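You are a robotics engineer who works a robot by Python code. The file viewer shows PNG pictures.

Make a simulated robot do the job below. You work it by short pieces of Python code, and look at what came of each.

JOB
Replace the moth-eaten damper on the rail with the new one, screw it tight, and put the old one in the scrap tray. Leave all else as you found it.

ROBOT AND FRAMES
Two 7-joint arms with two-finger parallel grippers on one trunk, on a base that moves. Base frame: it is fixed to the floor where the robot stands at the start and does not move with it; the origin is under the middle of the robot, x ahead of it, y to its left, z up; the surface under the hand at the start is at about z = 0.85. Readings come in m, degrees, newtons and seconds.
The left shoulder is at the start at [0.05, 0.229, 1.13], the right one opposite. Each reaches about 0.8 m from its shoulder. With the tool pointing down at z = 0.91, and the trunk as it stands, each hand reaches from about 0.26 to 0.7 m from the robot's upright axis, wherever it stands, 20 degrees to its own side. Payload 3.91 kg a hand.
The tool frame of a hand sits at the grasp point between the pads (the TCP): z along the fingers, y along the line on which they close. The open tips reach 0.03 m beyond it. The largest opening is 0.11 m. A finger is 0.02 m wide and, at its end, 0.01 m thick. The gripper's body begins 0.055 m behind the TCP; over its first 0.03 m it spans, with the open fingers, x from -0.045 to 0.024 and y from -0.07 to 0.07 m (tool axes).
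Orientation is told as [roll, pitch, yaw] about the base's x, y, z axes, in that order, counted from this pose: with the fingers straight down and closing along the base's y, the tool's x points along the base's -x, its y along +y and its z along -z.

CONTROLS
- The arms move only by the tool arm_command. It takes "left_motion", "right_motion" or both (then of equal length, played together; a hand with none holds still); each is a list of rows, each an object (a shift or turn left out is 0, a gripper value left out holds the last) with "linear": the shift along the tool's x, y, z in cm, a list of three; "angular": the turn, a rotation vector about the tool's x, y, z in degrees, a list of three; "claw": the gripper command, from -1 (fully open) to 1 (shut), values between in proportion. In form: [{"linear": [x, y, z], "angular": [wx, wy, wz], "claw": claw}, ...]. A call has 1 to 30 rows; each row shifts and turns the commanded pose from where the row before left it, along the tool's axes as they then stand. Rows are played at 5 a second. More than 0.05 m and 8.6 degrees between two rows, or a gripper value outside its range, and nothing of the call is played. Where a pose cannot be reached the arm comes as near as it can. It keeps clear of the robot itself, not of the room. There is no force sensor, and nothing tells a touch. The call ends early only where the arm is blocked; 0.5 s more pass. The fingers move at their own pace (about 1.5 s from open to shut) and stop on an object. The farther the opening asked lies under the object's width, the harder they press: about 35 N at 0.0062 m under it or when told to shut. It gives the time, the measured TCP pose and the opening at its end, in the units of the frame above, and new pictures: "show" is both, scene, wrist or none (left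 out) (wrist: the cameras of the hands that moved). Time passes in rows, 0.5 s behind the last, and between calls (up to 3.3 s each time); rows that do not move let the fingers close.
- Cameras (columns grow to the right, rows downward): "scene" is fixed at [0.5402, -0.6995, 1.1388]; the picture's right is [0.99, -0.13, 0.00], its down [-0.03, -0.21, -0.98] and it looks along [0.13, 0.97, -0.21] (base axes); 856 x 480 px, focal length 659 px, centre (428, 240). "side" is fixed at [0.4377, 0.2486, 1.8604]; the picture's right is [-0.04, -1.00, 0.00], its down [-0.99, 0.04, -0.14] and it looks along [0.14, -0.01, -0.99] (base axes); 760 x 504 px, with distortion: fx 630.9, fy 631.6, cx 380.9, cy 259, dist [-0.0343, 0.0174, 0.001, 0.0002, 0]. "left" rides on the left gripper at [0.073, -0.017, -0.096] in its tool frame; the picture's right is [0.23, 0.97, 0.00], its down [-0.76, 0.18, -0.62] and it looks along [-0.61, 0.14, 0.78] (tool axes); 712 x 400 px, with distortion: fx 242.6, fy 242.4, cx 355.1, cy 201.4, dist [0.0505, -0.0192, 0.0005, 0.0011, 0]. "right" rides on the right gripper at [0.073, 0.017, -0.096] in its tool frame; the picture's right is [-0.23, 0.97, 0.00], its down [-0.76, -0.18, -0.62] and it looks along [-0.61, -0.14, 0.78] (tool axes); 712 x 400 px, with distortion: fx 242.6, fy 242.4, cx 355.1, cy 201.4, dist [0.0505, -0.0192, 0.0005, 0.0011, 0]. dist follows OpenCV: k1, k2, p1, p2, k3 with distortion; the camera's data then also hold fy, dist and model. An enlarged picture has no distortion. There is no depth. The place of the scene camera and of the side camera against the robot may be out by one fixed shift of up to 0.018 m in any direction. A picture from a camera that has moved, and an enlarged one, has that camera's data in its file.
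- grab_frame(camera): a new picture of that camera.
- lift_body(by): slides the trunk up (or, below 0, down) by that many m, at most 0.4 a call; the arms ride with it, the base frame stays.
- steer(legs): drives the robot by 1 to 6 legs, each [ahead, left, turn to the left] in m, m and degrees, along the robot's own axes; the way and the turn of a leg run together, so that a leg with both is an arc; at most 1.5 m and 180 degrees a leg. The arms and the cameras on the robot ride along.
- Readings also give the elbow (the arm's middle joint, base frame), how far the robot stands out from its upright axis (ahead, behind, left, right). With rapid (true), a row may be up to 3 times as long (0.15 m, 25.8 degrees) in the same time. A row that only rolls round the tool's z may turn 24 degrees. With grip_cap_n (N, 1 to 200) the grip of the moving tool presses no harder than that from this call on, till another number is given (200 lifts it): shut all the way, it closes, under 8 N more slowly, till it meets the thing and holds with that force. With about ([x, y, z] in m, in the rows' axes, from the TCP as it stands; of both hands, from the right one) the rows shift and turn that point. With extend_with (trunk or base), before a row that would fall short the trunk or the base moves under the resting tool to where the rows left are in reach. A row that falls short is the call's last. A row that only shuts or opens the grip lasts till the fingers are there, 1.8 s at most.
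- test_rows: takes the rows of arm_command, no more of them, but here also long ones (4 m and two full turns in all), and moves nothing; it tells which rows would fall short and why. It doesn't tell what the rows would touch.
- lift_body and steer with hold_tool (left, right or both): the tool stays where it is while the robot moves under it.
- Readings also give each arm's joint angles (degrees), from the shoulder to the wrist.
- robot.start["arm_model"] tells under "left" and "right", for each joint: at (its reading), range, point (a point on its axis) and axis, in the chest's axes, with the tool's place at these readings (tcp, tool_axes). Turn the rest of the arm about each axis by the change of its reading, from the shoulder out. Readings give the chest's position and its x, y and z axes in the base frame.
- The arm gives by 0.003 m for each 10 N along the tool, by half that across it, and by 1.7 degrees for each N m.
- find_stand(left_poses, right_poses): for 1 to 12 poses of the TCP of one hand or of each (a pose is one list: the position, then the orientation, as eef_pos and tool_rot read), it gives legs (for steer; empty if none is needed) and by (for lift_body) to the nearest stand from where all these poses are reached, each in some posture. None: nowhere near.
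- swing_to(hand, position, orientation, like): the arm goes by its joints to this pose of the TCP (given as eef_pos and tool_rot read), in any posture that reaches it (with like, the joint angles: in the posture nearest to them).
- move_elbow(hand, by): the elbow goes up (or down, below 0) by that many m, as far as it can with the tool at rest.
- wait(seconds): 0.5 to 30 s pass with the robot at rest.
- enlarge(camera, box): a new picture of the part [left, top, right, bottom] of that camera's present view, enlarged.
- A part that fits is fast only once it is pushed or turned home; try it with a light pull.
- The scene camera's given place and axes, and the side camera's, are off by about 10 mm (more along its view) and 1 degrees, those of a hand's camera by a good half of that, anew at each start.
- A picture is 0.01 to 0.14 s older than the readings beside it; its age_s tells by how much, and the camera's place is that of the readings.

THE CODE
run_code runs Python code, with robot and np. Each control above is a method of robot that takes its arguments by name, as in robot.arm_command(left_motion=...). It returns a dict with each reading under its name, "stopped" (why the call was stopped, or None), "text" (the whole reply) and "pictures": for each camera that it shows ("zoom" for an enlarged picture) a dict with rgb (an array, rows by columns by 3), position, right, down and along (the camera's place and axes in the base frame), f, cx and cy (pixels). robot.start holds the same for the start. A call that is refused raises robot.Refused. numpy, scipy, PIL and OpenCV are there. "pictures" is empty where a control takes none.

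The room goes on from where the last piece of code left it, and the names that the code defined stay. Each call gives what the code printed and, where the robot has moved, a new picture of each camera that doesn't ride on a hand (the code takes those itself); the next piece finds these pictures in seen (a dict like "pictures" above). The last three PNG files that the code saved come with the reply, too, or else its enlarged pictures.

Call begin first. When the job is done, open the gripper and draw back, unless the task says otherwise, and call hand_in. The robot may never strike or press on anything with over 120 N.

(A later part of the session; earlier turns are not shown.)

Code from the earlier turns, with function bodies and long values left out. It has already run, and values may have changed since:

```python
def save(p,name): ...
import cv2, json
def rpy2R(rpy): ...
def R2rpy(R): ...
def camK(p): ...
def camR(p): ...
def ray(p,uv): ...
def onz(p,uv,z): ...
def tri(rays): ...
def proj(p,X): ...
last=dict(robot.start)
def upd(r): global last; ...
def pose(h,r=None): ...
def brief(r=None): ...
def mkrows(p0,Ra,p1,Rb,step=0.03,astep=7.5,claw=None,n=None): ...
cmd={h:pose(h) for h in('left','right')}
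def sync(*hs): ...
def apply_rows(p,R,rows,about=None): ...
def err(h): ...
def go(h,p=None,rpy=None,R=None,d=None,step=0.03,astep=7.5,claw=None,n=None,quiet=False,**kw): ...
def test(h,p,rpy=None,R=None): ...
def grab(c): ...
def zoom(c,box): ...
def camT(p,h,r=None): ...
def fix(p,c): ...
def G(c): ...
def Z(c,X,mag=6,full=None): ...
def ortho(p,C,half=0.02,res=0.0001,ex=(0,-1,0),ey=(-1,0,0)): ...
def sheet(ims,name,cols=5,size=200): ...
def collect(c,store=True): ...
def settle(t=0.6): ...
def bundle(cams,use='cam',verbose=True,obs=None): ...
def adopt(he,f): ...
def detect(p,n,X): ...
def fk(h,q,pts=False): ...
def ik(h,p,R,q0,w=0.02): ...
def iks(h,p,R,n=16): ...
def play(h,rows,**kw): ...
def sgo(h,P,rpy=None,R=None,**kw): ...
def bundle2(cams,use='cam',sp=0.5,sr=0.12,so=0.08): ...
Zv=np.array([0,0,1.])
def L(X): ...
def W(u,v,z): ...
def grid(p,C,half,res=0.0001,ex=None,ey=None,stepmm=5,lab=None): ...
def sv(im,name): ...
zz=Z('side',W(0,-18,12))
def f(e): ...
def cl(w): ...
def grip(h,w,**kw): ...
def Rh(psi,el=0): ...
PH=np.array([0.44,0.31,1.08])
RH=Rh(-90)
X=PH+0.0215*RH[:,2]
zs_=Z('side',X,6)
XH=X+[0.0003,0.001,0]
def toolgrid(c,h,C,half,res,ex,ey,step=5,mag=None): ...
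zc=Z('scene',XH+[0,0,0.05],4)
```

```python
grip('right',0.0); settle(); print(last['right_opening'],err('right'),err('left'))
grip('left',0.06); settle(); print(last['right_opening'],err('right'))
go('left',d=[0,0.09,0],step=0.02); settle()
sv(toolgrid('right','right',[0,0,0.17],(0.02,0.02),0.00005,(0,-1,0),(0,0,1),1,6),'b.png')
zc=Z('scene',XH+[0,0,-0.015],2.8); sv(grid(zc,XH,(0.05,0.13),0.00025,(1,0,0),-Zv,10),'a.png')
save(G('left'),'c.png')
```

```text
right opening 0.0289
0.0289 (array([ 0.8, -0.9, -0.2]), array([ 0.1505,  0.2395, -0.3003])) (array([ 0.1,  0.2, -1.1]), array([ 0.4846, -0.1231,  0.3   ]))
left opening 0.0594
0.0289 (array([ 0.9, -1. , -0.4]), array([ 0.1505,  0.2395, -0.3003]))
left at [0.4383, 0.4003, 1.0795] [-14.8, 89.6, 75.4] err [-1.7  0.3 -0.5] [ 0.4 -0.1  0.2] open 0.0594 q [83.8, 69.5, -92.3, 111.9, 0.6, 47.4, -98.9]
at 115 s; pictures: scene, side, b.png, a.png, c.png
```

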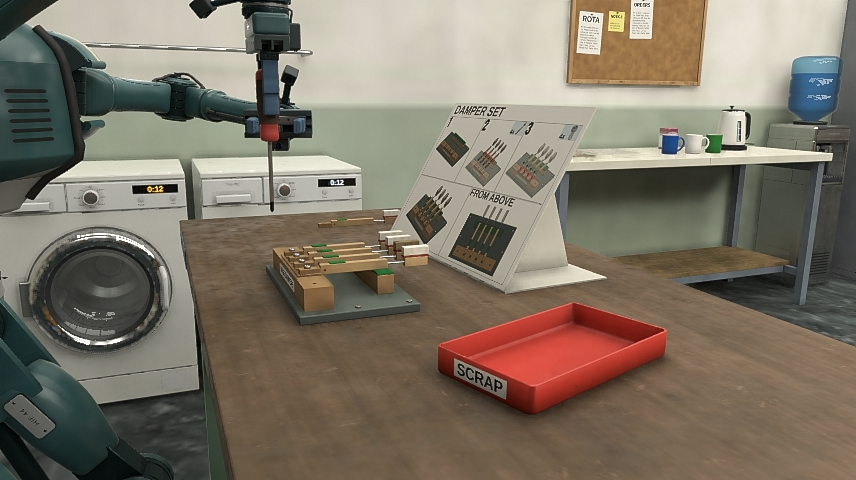

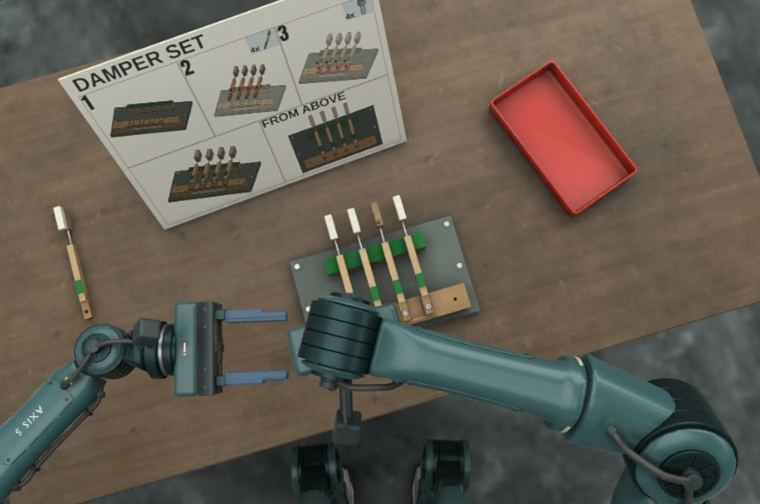

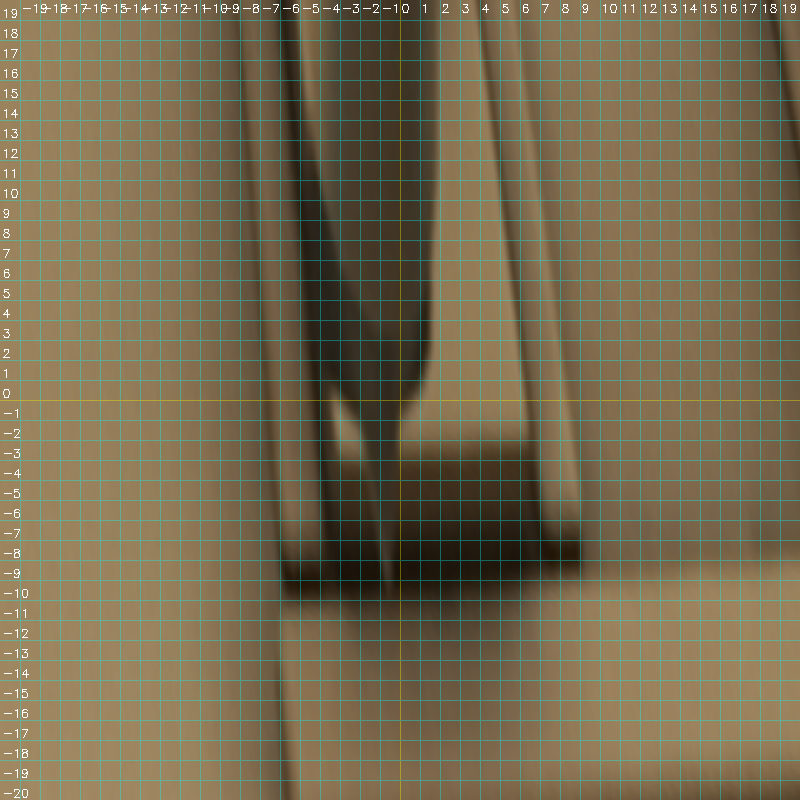

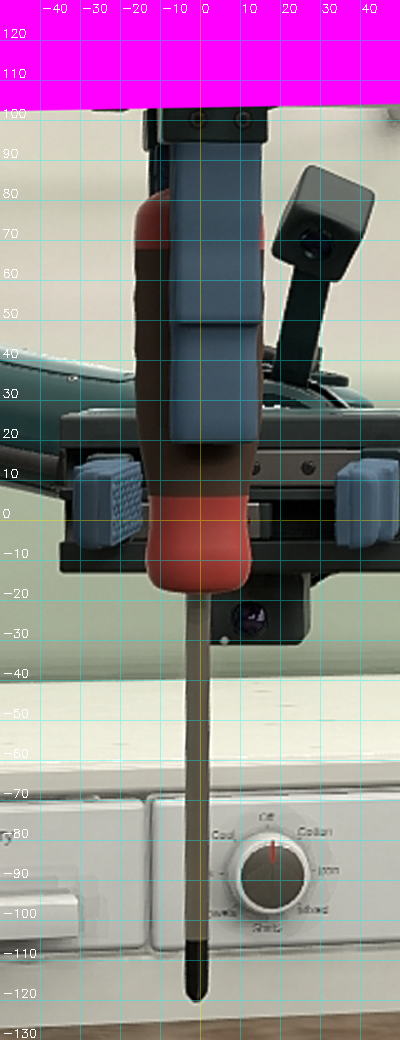

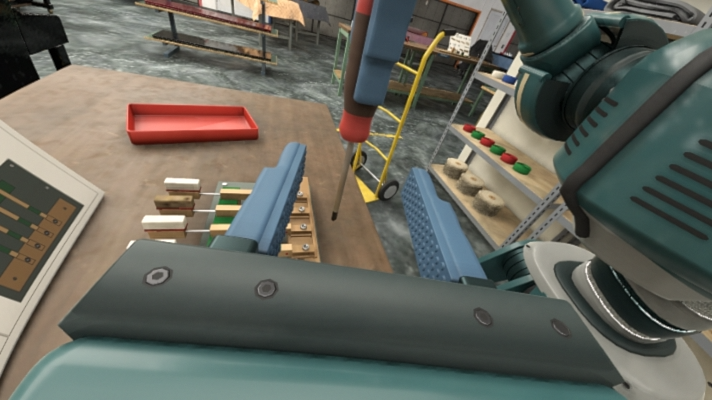

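```python
grip('left',0.11)
sgo('right',[0.435,0.29,1.20],[0,0,13])
sgo('left',[0.42,0.42,0.985],R=Rh(-90))
sgo('left',[0.42,0.32,0.985],R=Rh(-90)); settle(1)
TIP=np.array([0,0.001,0.170])
def tipw(meas=True):
    p,R=pose('right') if meas else cmd['right']; return p+R@TIP
def vgrid(c,X,half=(0.008,0.012),res=0.00004,mag=6,step=1,dz=0.006):
    z=Z(c,X+[0,0,dz],mag); d=X-z['position']; d[2]=0; d/=np.linalg.norm(d); ex=np.cross(d,Zv)
    return grid(z,X+[0,0,dz],half,res,ex,-Zv,step),z,ex
save(G('left'),'c.png')
im,z,ex=vgrid('left',tipw(),step=2); sv(im,'a.png'); save(z,'b.png'); print(ex)
```

```text
left opening 0.11
right at [0.4358, 0.2905, 1.2002] [0.2, 0.2, 12.8] err [0.8 0.5 0.2] [ 0.2  0.2 -0.2] open 0.0289 q [126.9, 6.9, -91.4, 75.3, -54.7, 101.6, -121.1]
left at [0.4214, 0.42, 0.9829] [-170.7, 89.8, -80.5] err [ 1.4  0.  -2.1] [-0.2 -0.   0.2] open 0.11 q [75.4, 70.4, -99.7, 108.9, 4.5, 51.8, -116.6]
left at [0.4202, 0.3219, 0.9841] [-160.4, 89.8, -70.1] err [ 0.2  1.9 -0.9] [-0.2 -0.1  0.3] open 0.11 q [72.0, 58.1, -95.7, 113.6, 5.7, 34.7, -117.6]
[-1.      0.0056  0.    ]
at 121 s; pictures: scene, side, c.png, a.png, b.png
```

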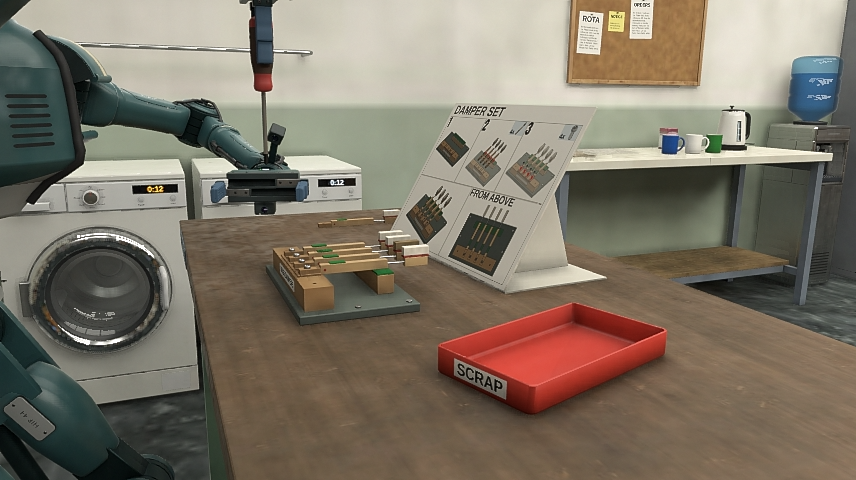

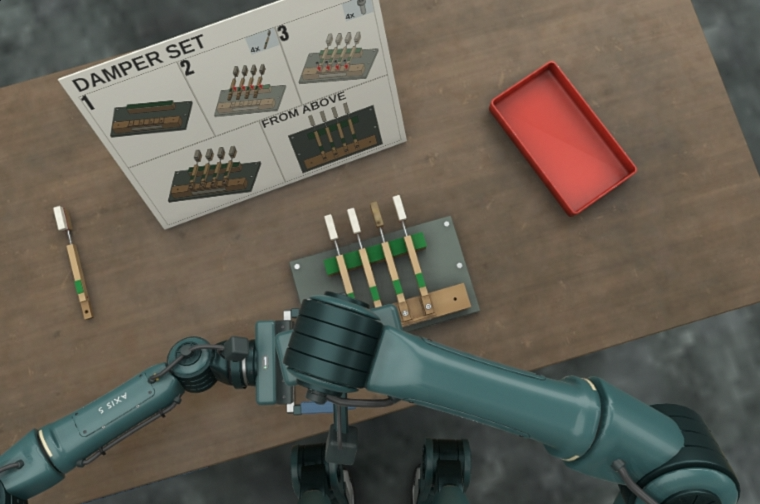

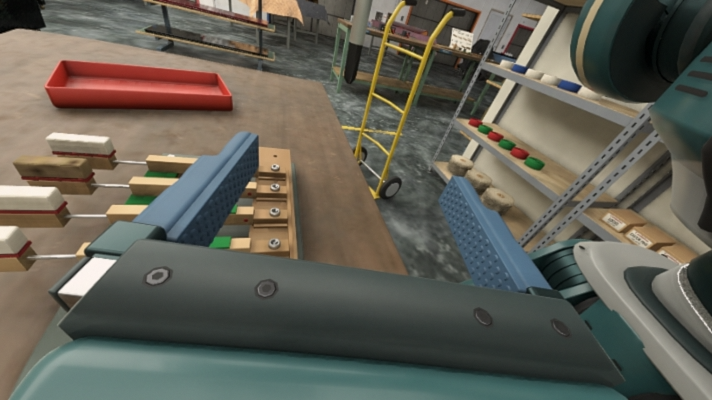

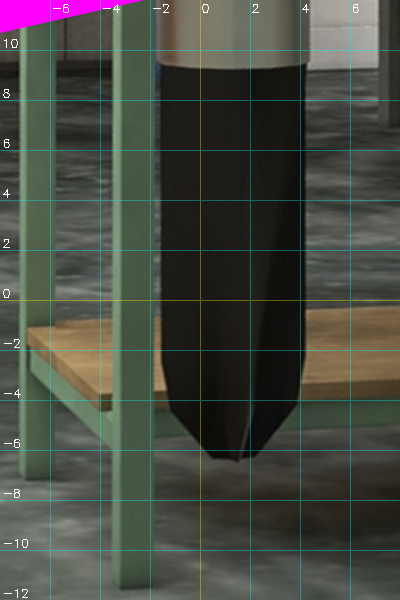

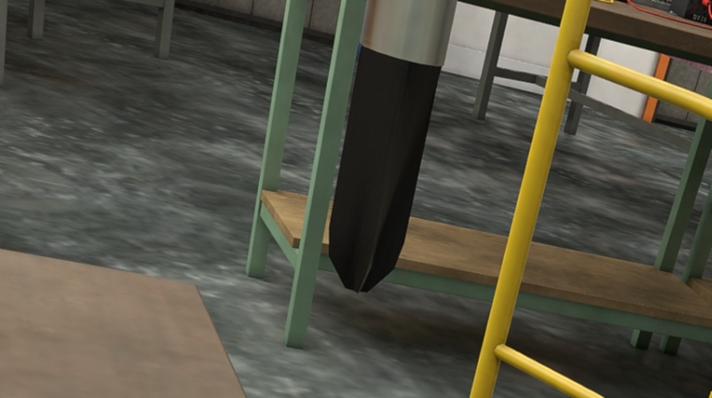

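```python
def gam(im,g=0.5): return (255*(im/255.)**g).astype('uint8')
def roll(h,deg,per=22.5,dz=0.0,**kw):
    n=int(np.ceil(abs(deg)/per-1e-9))
    return play(h,[{'angular':[0,0,deg/n],'linear':[0,0,dz*100/n]} if dz else {'angular':[0,0,deg/n]} for i in range(n)],**kw)
ims=[];RO=[]
for k,dg in enumerate([13,90,90,90]):
    roll('right',dg); settle(1)
    im,z,ex=vgrid('left',tipw(),(0.006,0.01),step=1); im2,z2,ex2=vgrid('scene',tipw(),(0.006,0.01),step=1)
    ims.append(np.vstack([gam(im),gam(im2)])); RO.append((pose('right'),z,z2))
    print(last['right_eef_pos'],last['right_tool_rot'],last['right_joint angles'],err('right'),tipw(),[l for l in last['text'].split('\n') if 'allow' in l])
sv(np.hstack(ims),'a.png')
```

```text
[0.4352, 0.2903, 1.1984] [0.1, 0.2, -0.1] [129.5, 6.5, -94.2, 74.1, -51.9, 100.7, -110.1] (array([ 0.2,  0.3, -1.6]), array([ 0.1002,  0.1999, -0.1002])) [0.4346 0.2916 1.0284] []
[0.4356, 0.2914, 1.2003] [0.3, 0.1, -90.1] [140.6, 4.0, -110.8, 74.8, -38.1, 91.7, -28.0] (array([0.6, 1.4, 0.3]), array([ 0.0997, -0.3001, -0.1003])) [0.4375 0.2917 1.0303] []
[0.4356, 0.2916, 1.2004] [-0.1, 0.1, -180.1] [148.8, -0.3, -123.5, 74.5, -25.4, 86.9, 53.6] (array([0.6, 1.6, 0.4]), array([ 0.0999, -0.1001, -0.0999])) [0.4359 0.2909 1.0304] []
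[0.4348, 0.2904, 1.2005] [0.0, -0.1, 90.0] [148.8, -0.2, -123.8, 74.6, -25.3, 86.8, 143.5] (array([-0.2,  0.4,  0.5]), array([ 0.1,  0. , -0. ])) [0.4338 0.2907 1.0305] []
at 129 s; pictures: scene, side, a.png
```

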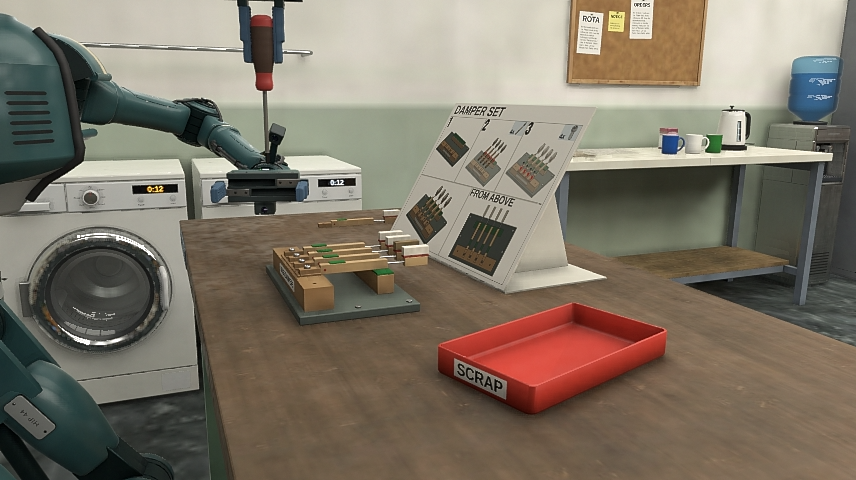

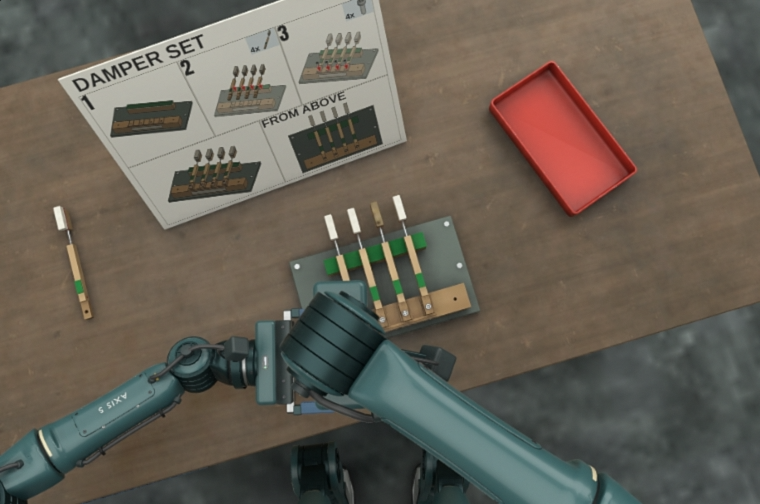

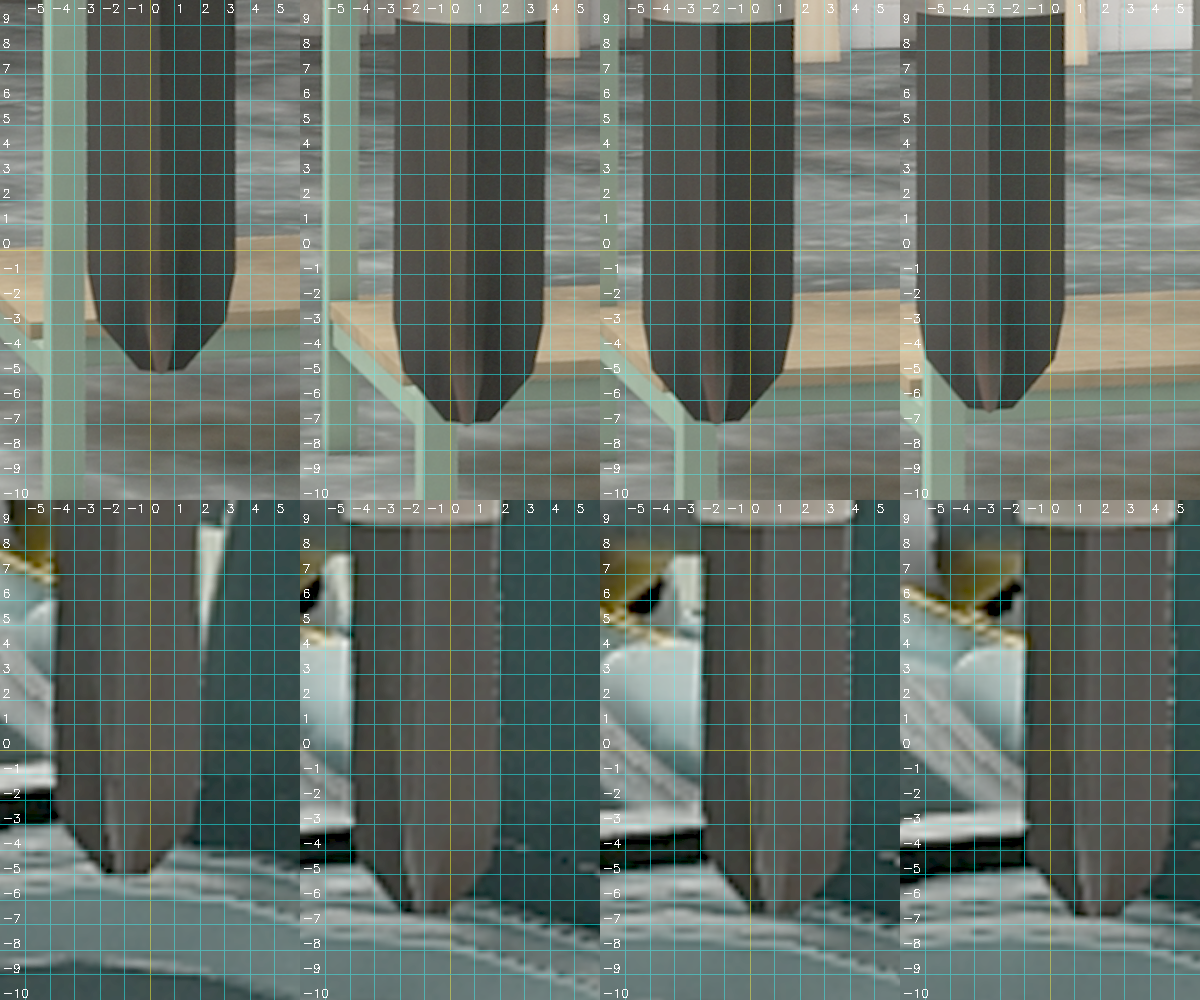

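```python
TIP=np.array([0.0014,0.0006,0.1705])
SC=W(0,-18,12.5); print(SC)
def tipgo(X,yaw=None,**kw):
    R=cmd['right'][1] if yaw is None else rpy2R([0,0,yaw])
    return go('right',np.array(X)-R@TIP,R=R,**kw)
def cross_angle(p,X,r0=0.0012,r1=0.0026,show=False):
    im,back=ortho(p,X,0.006,0.00004,(1,0,0),(0,-1,0)); g=im.astype(float).mean(2)
    yy,xx=np.mgrid[:300,:300]; x=(xx-149.5)*0.00004;y=-(yy-149.5)*0.00004; r=np.hypot(x,y); m=(r>r0)&(r<r1)
    c=((g[m]-g[m].mean())*np.exp(4j*np.arctan2(y[m],x[m]))).sum()
    return np.degrees(np.angle(c))/4%90,im
print(cross_angle(zz,SC)[0],[cross_angle(zz,W(0,v,12.5))[0] for v in(18,-54)])
tipgo(SC+[0,0,0.06],-251)
sgo('left',[0.42,0.32,0.985],R=Rh(-60))
sgo('left',[0.425,0.30,0.965],R=Rh(-60))
tipgo(SC+[0,0,0.006],step=0.01); settle(1)
def look(X=None,half=(0.010,0.012),res=0.00005,cams=('left','scene'),name='a.png',dz=0.0,top=True):
    X=SC if X is None else X; ims=[]
    for c in cams:
        im,z,ex=vgrid(c,X,half,res,step=2,dz=dz); ims.append(gam(im,0.7)); print(c,'ex',ex,'elev',np.degrees(np.arctan2(z['position'][2]-X[2],np.linalg.norm((z['position']-X)[:2]))).round(1))
    if top:
        z=Z('right',X); ims.append(gam(grid(z,X,half,res,(0,-1,0),(-1,0,0),2),0.7)); print('right cam from',z['position']-X)
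    sv(np.hstack(ims),name)
look(); save(G('left'),'b.png')
```

```text
[0.4834 0.2174 0.9048]
19.922570932502293 [np.float64(19.600467445963464), np.float64(19.79923356120697)]
right at [0.4855, 0.2194, 1.1355] [-0.4, -0.4, 108.7] err [2.  0.5 0.2] [ 0.5 -0.2 -0.3] open 0.0289 q [140.6, 10.2, -126.5, 82.3, -36.8, 80.1, 121.7]
left at [0.4202, 0.3216, 0.9838] [-47.6, 89.7, 72.2] err [ 0.2  1.6 -1.2] [ 0.3 -0.1 -0.2] open 0.11 q [28.6, 57.4, -55.1, 131.9, 16.9, -5.1, -142.3]
left at [0.4235, 0.2986, 0.9637] [-107.2, 90.0, 12.6] err [-1.5 -1.4 -1.3] [ 0.  -0.  -0.2] open 0.11 q [27.1, 51.6, -56.7, 128.5, 13.7, -5.9, -143.9]
right at [0.4846, 0.2197, 1.0814] [-0.4, -0.2, 108.6] err [1.1 0.8 0.1] [ 0.3 -0.3 -0.4] open 0.0289 q [137.3, 10.5, -128.7, 88.4, -40.0, 72.2, 124.4]
left ex [-0.8825 -0.4703  0.    ] elev 34.2
scene ex [ 0.9986  0.0529 -0.    ] elev 14.1
right cam from [ 0.0003 -0.071   0.2724]
at 135 s; pictures: scene, side, a.png, b.png
```

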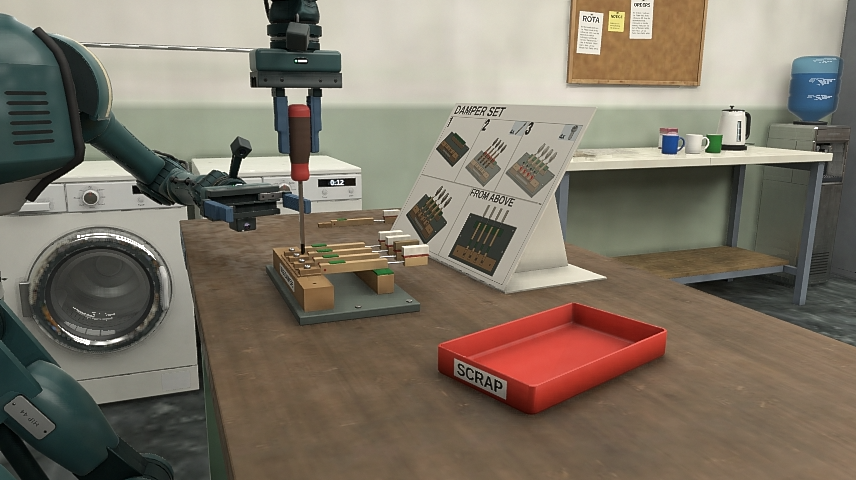

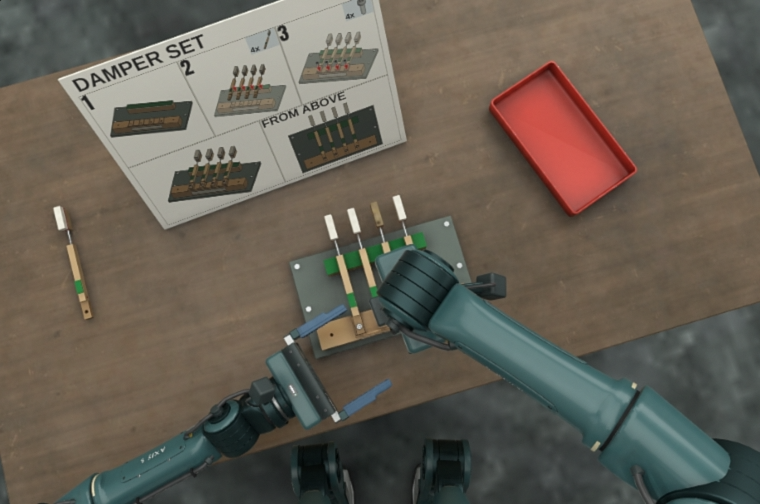

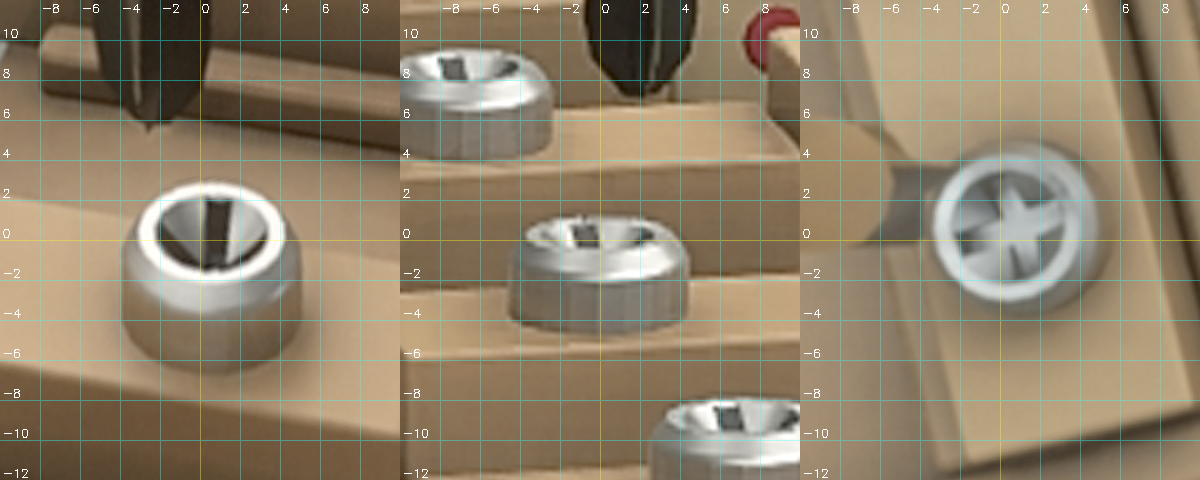

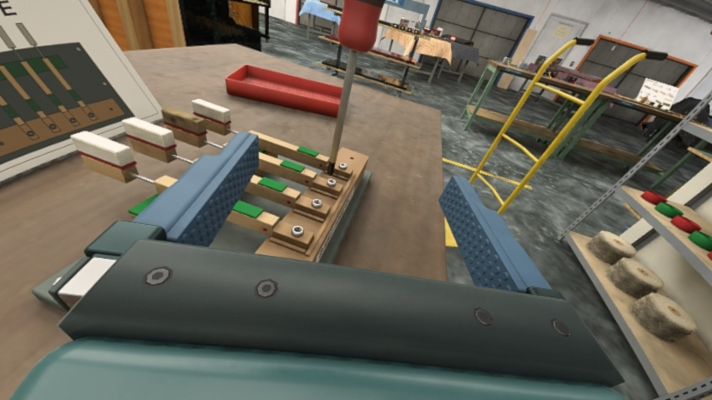

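```python
def vort(z,X,half,res=0.00005):
    d=X-z['position']; d[2]=0; d/=np.linalg.norm(d); ex=np.cross(d,Zv)
    return ortho(z,X,half,res,ex,-Zv)
REF={}
ANCH=W(0,-54,11)
def setref(c,off):
    """off: where the screw top centre shows in the grid (mm right, mm up)"""
    z=Z(c,SC+[0,0,0.006]); d=SC-z['position']; d[2]=0; d/=np.linalg.norm(d); ex=np.cross(d,Zv)
    z['position']=z['position']-(off[0]*ex+off[1]*Zv)/1000
    REF[c]=vort(z,ANCH,(0.006,0.004))[0]
def regd(c,X=None):
    z=Z(c,(SC+[0,0,0.006]) if X is None else X)
    im,back=vort(z,ANCH,(0.010,0.008)); m=cv2.matchTemplate(im,REF[c],cv2.TM_CCOEFF_NORMED); _,q,_,loc=cv2.minMaxLoc(m)
    sh=back(loc[0]+119.5,loc[1]+79.5)-ANCH
    if q>0.8: z['position']=z['position']-sh
    else: print('poor registration',c,q)
    return z
def tipmeas(ztip,show=None,C=None):
    """ztip: expected tip height (base). returns the tip position from two cameras"""
    rays=[];ims=[];C=SC if C is None else C
    for c in('left','scene'):
        z=regd(c,None if C is SC else np.array([C[0],C[1],ztip+0.006])); X=np.array([C[0],C[1],ztip+0.012]); im,back=vort(z,X,(0.010,0.016)); g=cv2.GaussianBlur(im.astype('f').max(2),(0,0),1.5)
        prof=np.median(g[300:400],0); thr=np.percentile(prof,12)+16
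        k=np.convolve((prof<thr).astype(float),np.ones(116),'same'); u0=np.mean(np.where(k>=k.max()-1)[0])
        dp=np.gradient(prof); a=int(u0-75);b=int(u0+45)
        l=a+np.argmin(dp[max(a,0):a+30]); r=b+np.argmax(dp[b:b+30]); u=(l+r)/2
        col=np.mean([g[:,int(u-52):int(u-42)].mean(1),g[:,int(u+42):int(u+52)].mean(1)],0); v=100+np.argmin(np.gradient(col)[100:330])
        P=back(u,v); w=P-z['position']; rays.append((z['position'],w/np.linalg.norm(w)))
        im2=gam(grid(z,X,(0.010,0.022),0.00005,np.cross(np.r_[w[:2],0]/np.linalg.norm(w[:2]),Zv),-Zv,2),0.7)
        cv2.line(im2,(int(l),v+120),(int(r),v+120),(255,0,0),1); ims.append(im2)
    P,e=tri(rays); T=P-[0,0,0.0157]
    if show: sv(np.hstack(ims),show)
    return T,e[0]*1000,np.hstack(ims)
setref('left',(0.5,0.4)); setref('scene',(-0.1,0.25))
T,e,im=tipmeas(SC[2]+0.006,'a.png'); print((T-SC)*1000,e)
```

```text
[1.7725 2.9488 5.9764] 0.20780987898226952
at 135 s; pictures: a.png
```

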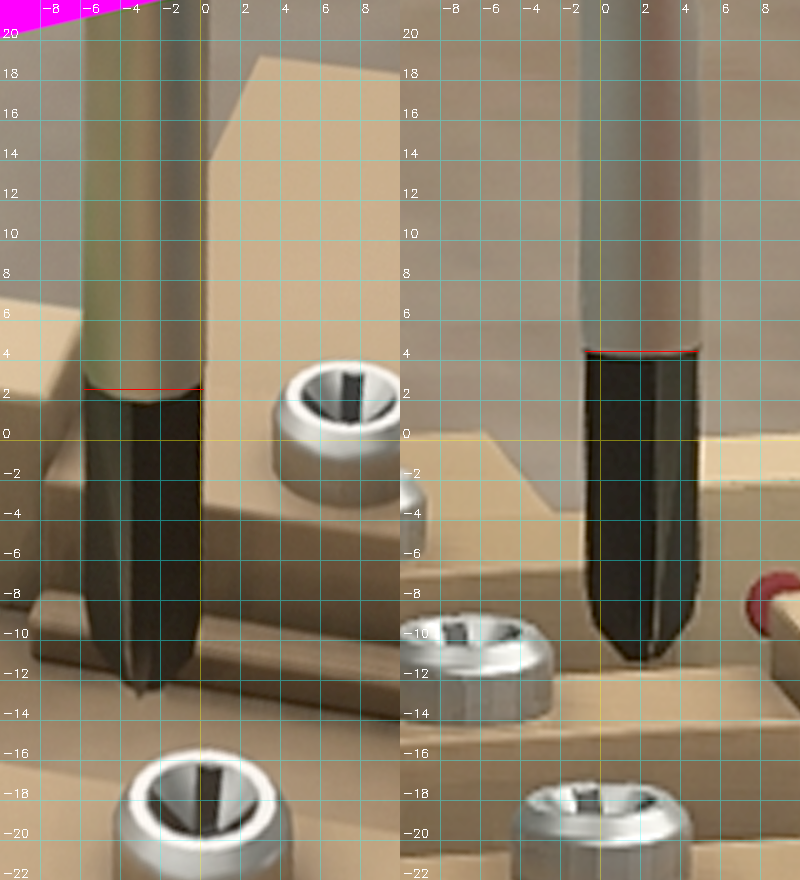

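```python
YAW=-251.
def tipcmd(): return tipw(False)
def turn(yaw1,dX=(0,0,0),per=7.5,n=None):
    global YAW
    X0=tipcmd(); n=n or max(1,int(np.ceil(abs(yaw1-YAW)/per-1e-9))); p,R=cmd['right']; rows=[]
    for i in range(1,n+1):
        Rn=rpy2R([0,0,YAW+(yaw1-YAW)*i/n]); pn=X0+np.array(dX)*i/n-Rn@TIP
        rows+=mkrows(p,R,pn,Rn,n=1); p,R=pn,Rn
    r=play('right',rows); YAW=yaw1; return r
def rep(tag=''):
    T,e,im=tipmeas(tipcmd()[2]); print(tag,'yaw',YAW,'cmd',np.round((tipcmd()-SC)*1000,1),'read',np.round((tipw()-SC)*1000,1),'seen',np.round((T-SC)*1000,1),'e %.2f'%e,'q',last['right_joint angles']); return T,im
tipgo(tipcmd()+[-0.0018,-0.0028,0],quiet=True); settle(); rep()
ims=[]
for y in(-161,-71,19,-71,-161,-251):
    turn(y); settle(); ims.append(rep()[1][::2,::2])
sv(np.vstack([np.hstack(ims[:3]),np.hstack(ims[3:])]),'a.png')
```

```text
yaw -251.0 cmd [-1.8 -2.8  6. ] read [-0.1 -0.2  5.3] seen [-0.2  0.5  5.9] e 0.21 q [137.6, 11.0, -128.8, 89.1, -40.1, 72.0, 124.5]
poor registration left 0.6339915990829468
 yaw -161 cmd [-1.8 -2.8  6. ] read [-2.3 -1.4  8.6] seen [-2.1 -0.8  7.3] e 0.35 q [126.7, 17.9, -112.7, 89.7, -55.0, 81.8, 43.4]
poor registration left 0.5537598729133606
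 yaw -71 cmd [-1.8 -2.8  6. ] read [-1.9 -0.6  7.4] seen [-2.7 -1.6  6.1] e 0.31 q [117.3, 20.6, -100.3, 89.4, -64.4, 90.0, -42.2]
poor registration left 0.7516438961029053
 yaw 19 cmd [-1.8 -2.8  6. ] read [-0.2 -2.3  5.2] seen [-0.4 -1.9  5.8] e 0.36 q [110.0, 20.8, -90.9, 88.6, -71.2, 96.3, -130.0]
poor registration left 0.5289685726165771
 yaw -71 cmd [-1.8 -2.8  6. ] read [-0.8 -2.4  8.1] seen [-1.6 -3.2  7. ] e 0.30 q [117.7, 20.5, -100.5, 89.2, -64.3, 90.2, -42.5]
poor registration left 0.7224409580230713
 yaw -161 cmd [-1.8 -2.8  6. ] read [-0.6 -0.2  5.6] seen [-2.  -0.8  5.2] e 0.33 q [126.5, 17.7, -112.6, 89.5, -55.1, 81.9, 43.2]
poor registration left 0.7484202980995178
 yaw -251 cmd [-1.8 -2.8  6. ] read [-1.1 -2.2  7. ] seen [-1.3 -0.6  6.6] e 0.33 q [137.3, 11.2, -128.2, 89.1, -40.7, 72.6, 124.7]
at 156 s; pictures: scene, side, a.png
```

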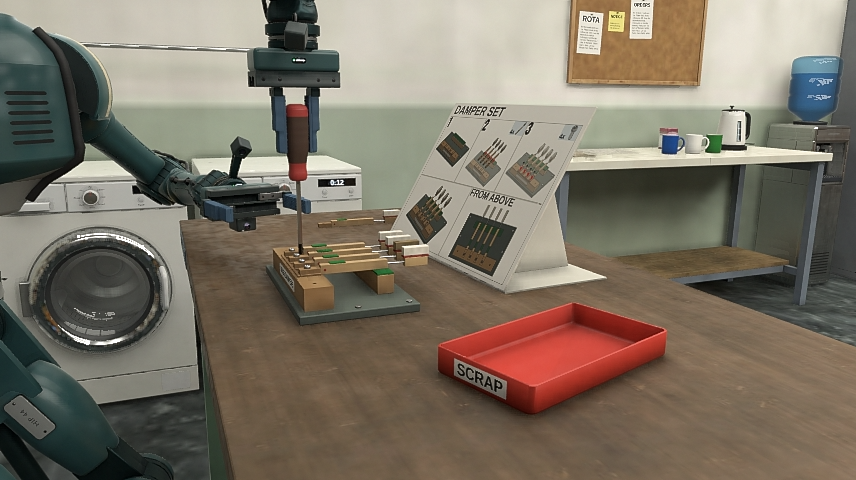

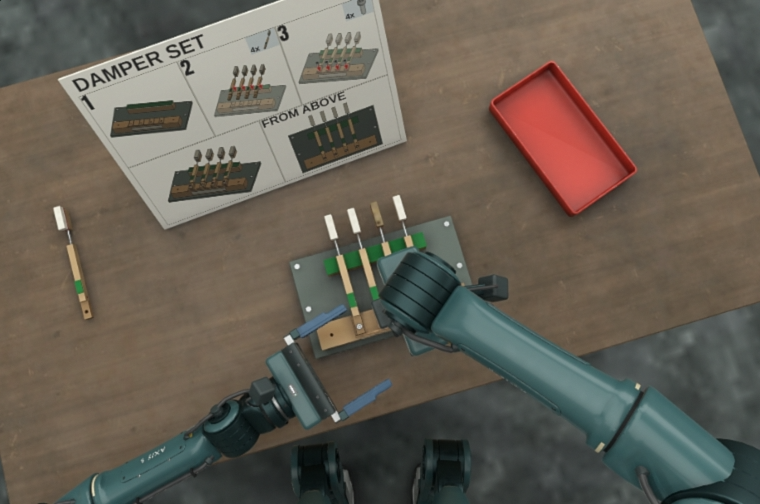

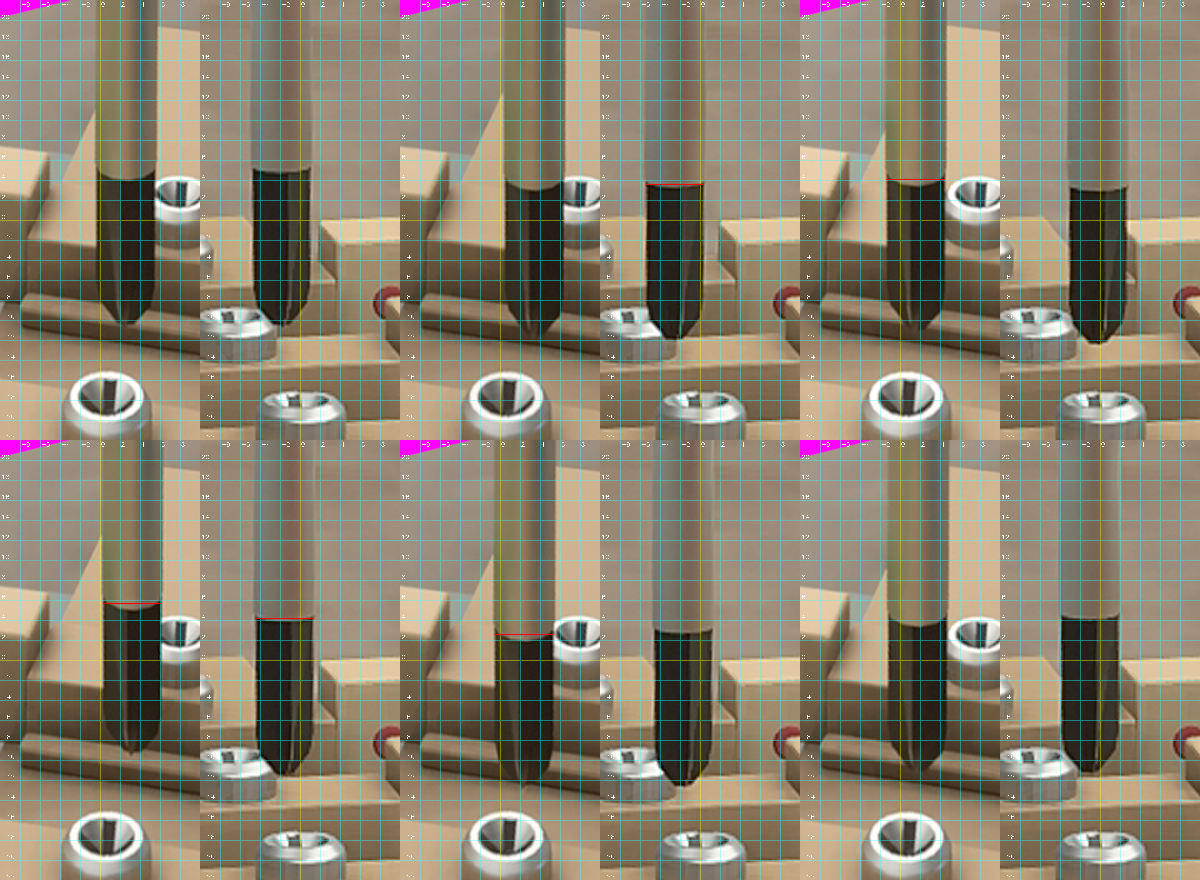

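```python
TIP=np.array([0.00063,-0.00033,0.1704])
AN={'left':W(0,18,11),'scene':W(0,-54,11)}
def setref(c,off):
    z=Z(c,SC+[0,0,0.002]); d=SC-z['position']; d[2]=0; d/=np.linalg.norm(d); ex=np.cross(d,Zv)
    z['position']=z['position']-(off[0]*ex+off[1]*Zv)/1000
    REF[c]=vort(z,AN[c],(0.006,0.004))[0]
def regd(c,X=None):
    z=Z(c,(SC+[0,0,0.002]) if X is None else X,5 if c=='left' else 6)
    im,back=vort(z,AN[c],(0.010,0.008)); m=cv2.matchTemplate(im,REF[c],cv2.TM_CCOEFF_NORMED); _,q,_,loc=cv2.minMaxLoc(m)
    sh=back(loc[0]+119.5,loc[1]+79.5)-AN[c]
    if q>0.75: z['position']=z['position']-sh
    else: print('poor registration',c,q)
    return z
look(half=(0.008,0.008),res=0.00004,top=False)
print(np.round((tipcmd()-SC)*1000,1))
save(Z('left',SC+[0,0,0.002],5),'b.png')
```

```text
left ex [-0.8825 -0.4703  0.    ] elev 34.2
scene ex [ 0.9986  0.0529 -0.    ] elev 14.1
[-1.2 -1.8  6.1]
at 156 s; pictures: a.png, b.png
```

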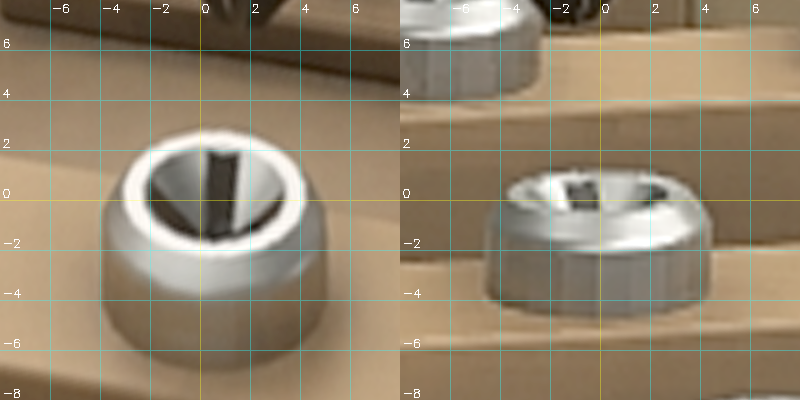

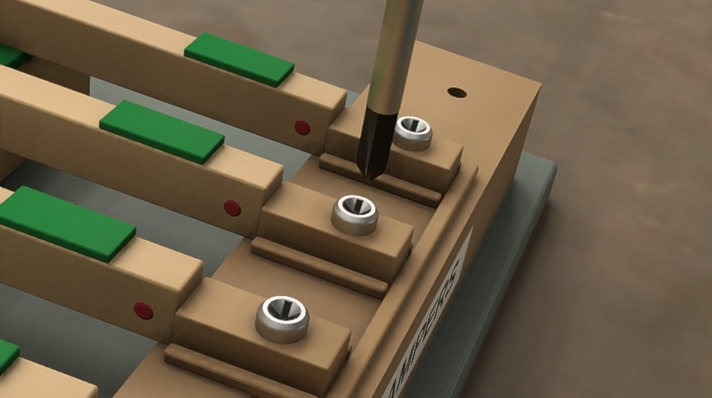

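```python
setref('left',(0.55,0.3)); setref('scene',(-0.1,0.25))
def servo(target,tol=0.0005,maxit=5,yaw=None):
    for i in range(maxit):
        T,im=rep('servo'); d=np.array(target)-T
        if np.linalg.norm(d[:2])<tol and abs(d[2])<0.001: return T,im
        assert np.linalg.norm(d)<0.008
        turn(YAW,d*0.9); settle()
    return T,im
turn(-250,[0.001,0.0004,-0.0035]); settle()
T,im=servo(SC+[0,0,0.002]); sv(im,'a.png')
```

```text
servo yaw -250 cmd [-0.2 -1.4  2.6] read [ 0.1 -0.1  3.8] seen [-0.2  0.2  3.1] e 0.20 q [136.8, 11.3, -128.1, 89.1, -41.1, 72.3, 123.8]
servo yaw -250 cmd [ 0.  -1.5  1.6] read [0.5 1.2 3.5] seen [-0.1  0.1  1.9] e 0.19 q [136.7, 11.3, -128.2, 89.2, -41.2, 72.2, 123.8]
at 159 s; pictures: scene, side, a.png
```

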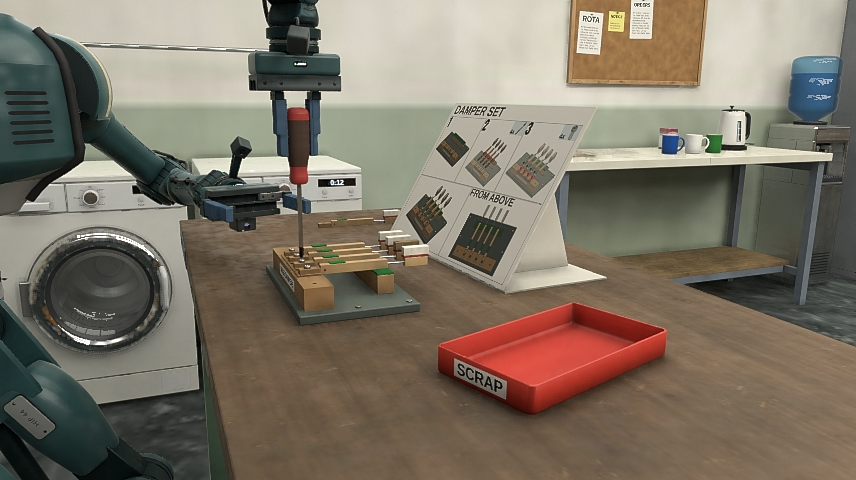

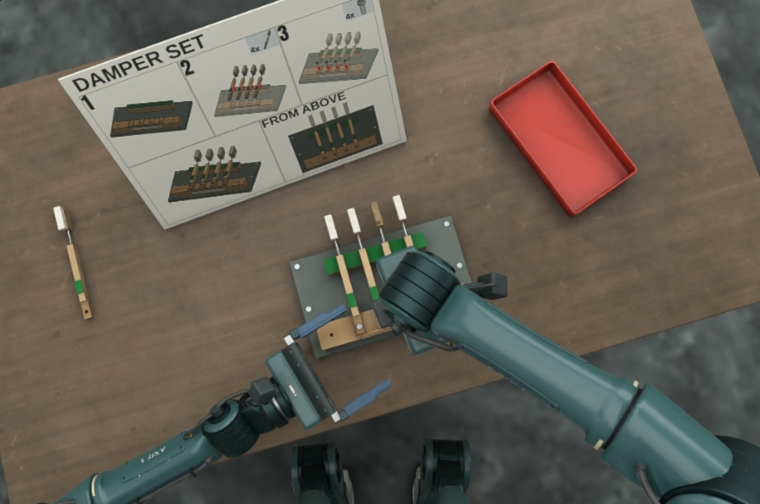

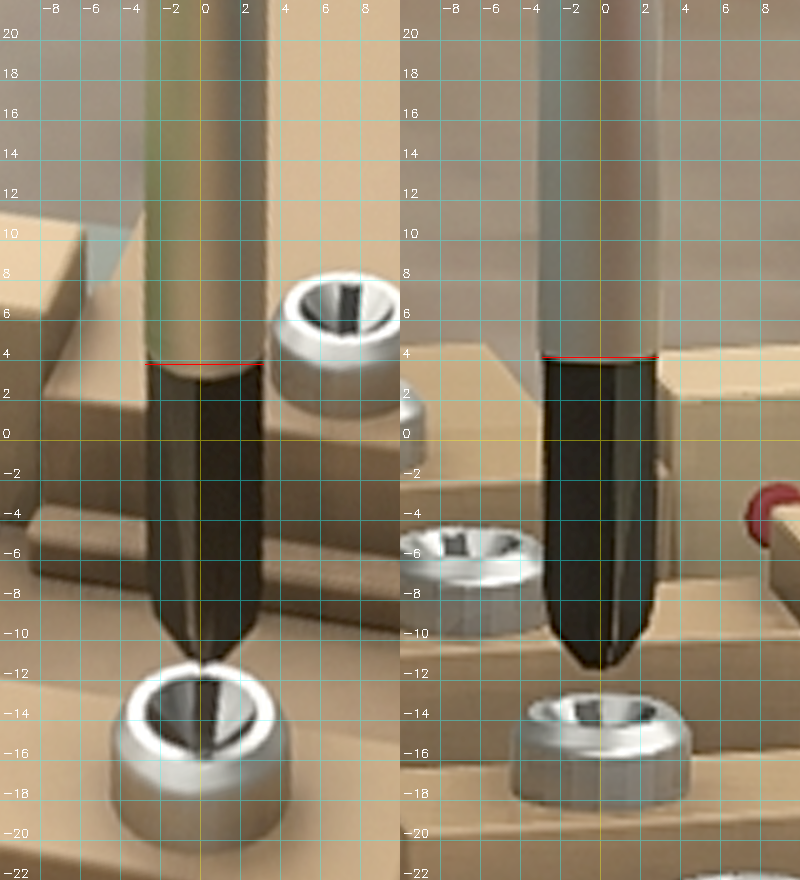

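```python
ZS=[None]
def rep(tag='',zt=None):
    if zt is None: zt=tipcmd()[2] if ZS[0] is None else max(tipcmd()[2],ZS[0])
    T,e,im=tipmeas(zt); print(tag,'yaw',YAW,'(%.1f)'%err('right')[1][2],'cmd',np.round((tipcmd()-SC)*1000,1),'read',np.round((tipw()-SC)*1000,1),'seen',np.round((T-SC)*1000,1),'e %.2f'%e,'q',np.round(last['right_joint angles']),last['right_opening']); return T,im
ims=[]
for dz in(-0.003,-0.002,-0.002):
    turn(YAW,[0,0,dz],n=3); settle(); ims.append(rep()[1][200:])
sv(np.hstack(ims)[::1,::1],'a.png')
```

```text
yaw -250 (-0.1) cmd [ 0.  -1.5 -1.4] read [ 1.3  0.8 -0.4] seen [ 0.6  0.3 -1.2] e 0.18 q [ 136.   11. -128.   89.  -41.   72.  124.] 0.0289
 yaw -250 (-0.1) cmd [ 0.  -1.5 -3.4] read [ 1.3  0.5 -2.5] seen [-0.   0.5 -2.9] e 0.17 q [ 136.   11. -128.   89.  -41.   72.  124.] 0.0289
 yaw -250 (-0.1) cmd [ 0.  -1.5 -5.4] read [-0.3  0.1 -2.9] seen [-0.1  0.5 -3.6] e 0.19 q [ 136.   11. -128.   90.  -42.   71.  124.] 0.0289
at 163 s; pictures: scene, side
```

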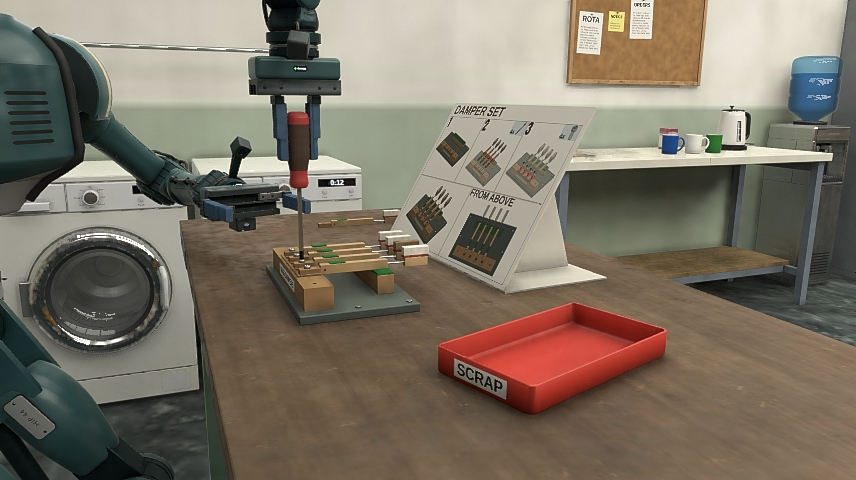

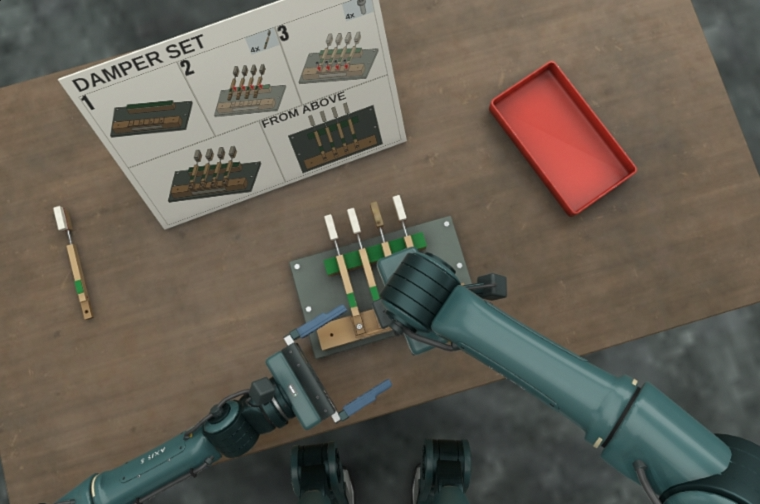

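```python
ZS[0]=SC[2]-0.0036
def crop(im): return im[300:800]
turn(YAW,[0,0,-0.0012],n=2); settle(); i0=crop(rep()[1])
turn(-205,per=5); settle(); i1=crop(rep()[1])
sv(np.vstack([i0,i1]),'a.png')
```

```text
yaw -250 (-0.1) cmd [ 0.  -1.5 -6.6] read [-0.1 -0.3 -2.9] seen [-0.1  0.5 -3.5] e 0.21 q [ 136.   11. -128.   90.  -42.   71.  124.] 0.0289
 yaw -205 (-0.2) cmd [ 0.  -1.5 -6.6] read [-1.  -0.  -2.8] seen [-0.2  0.7 -3.4] e 0.11 q [ 130.   15. -120.   90.  -50.   77.   84.] 0.0289
at 167 s; pictures: scene, side, a.png
```

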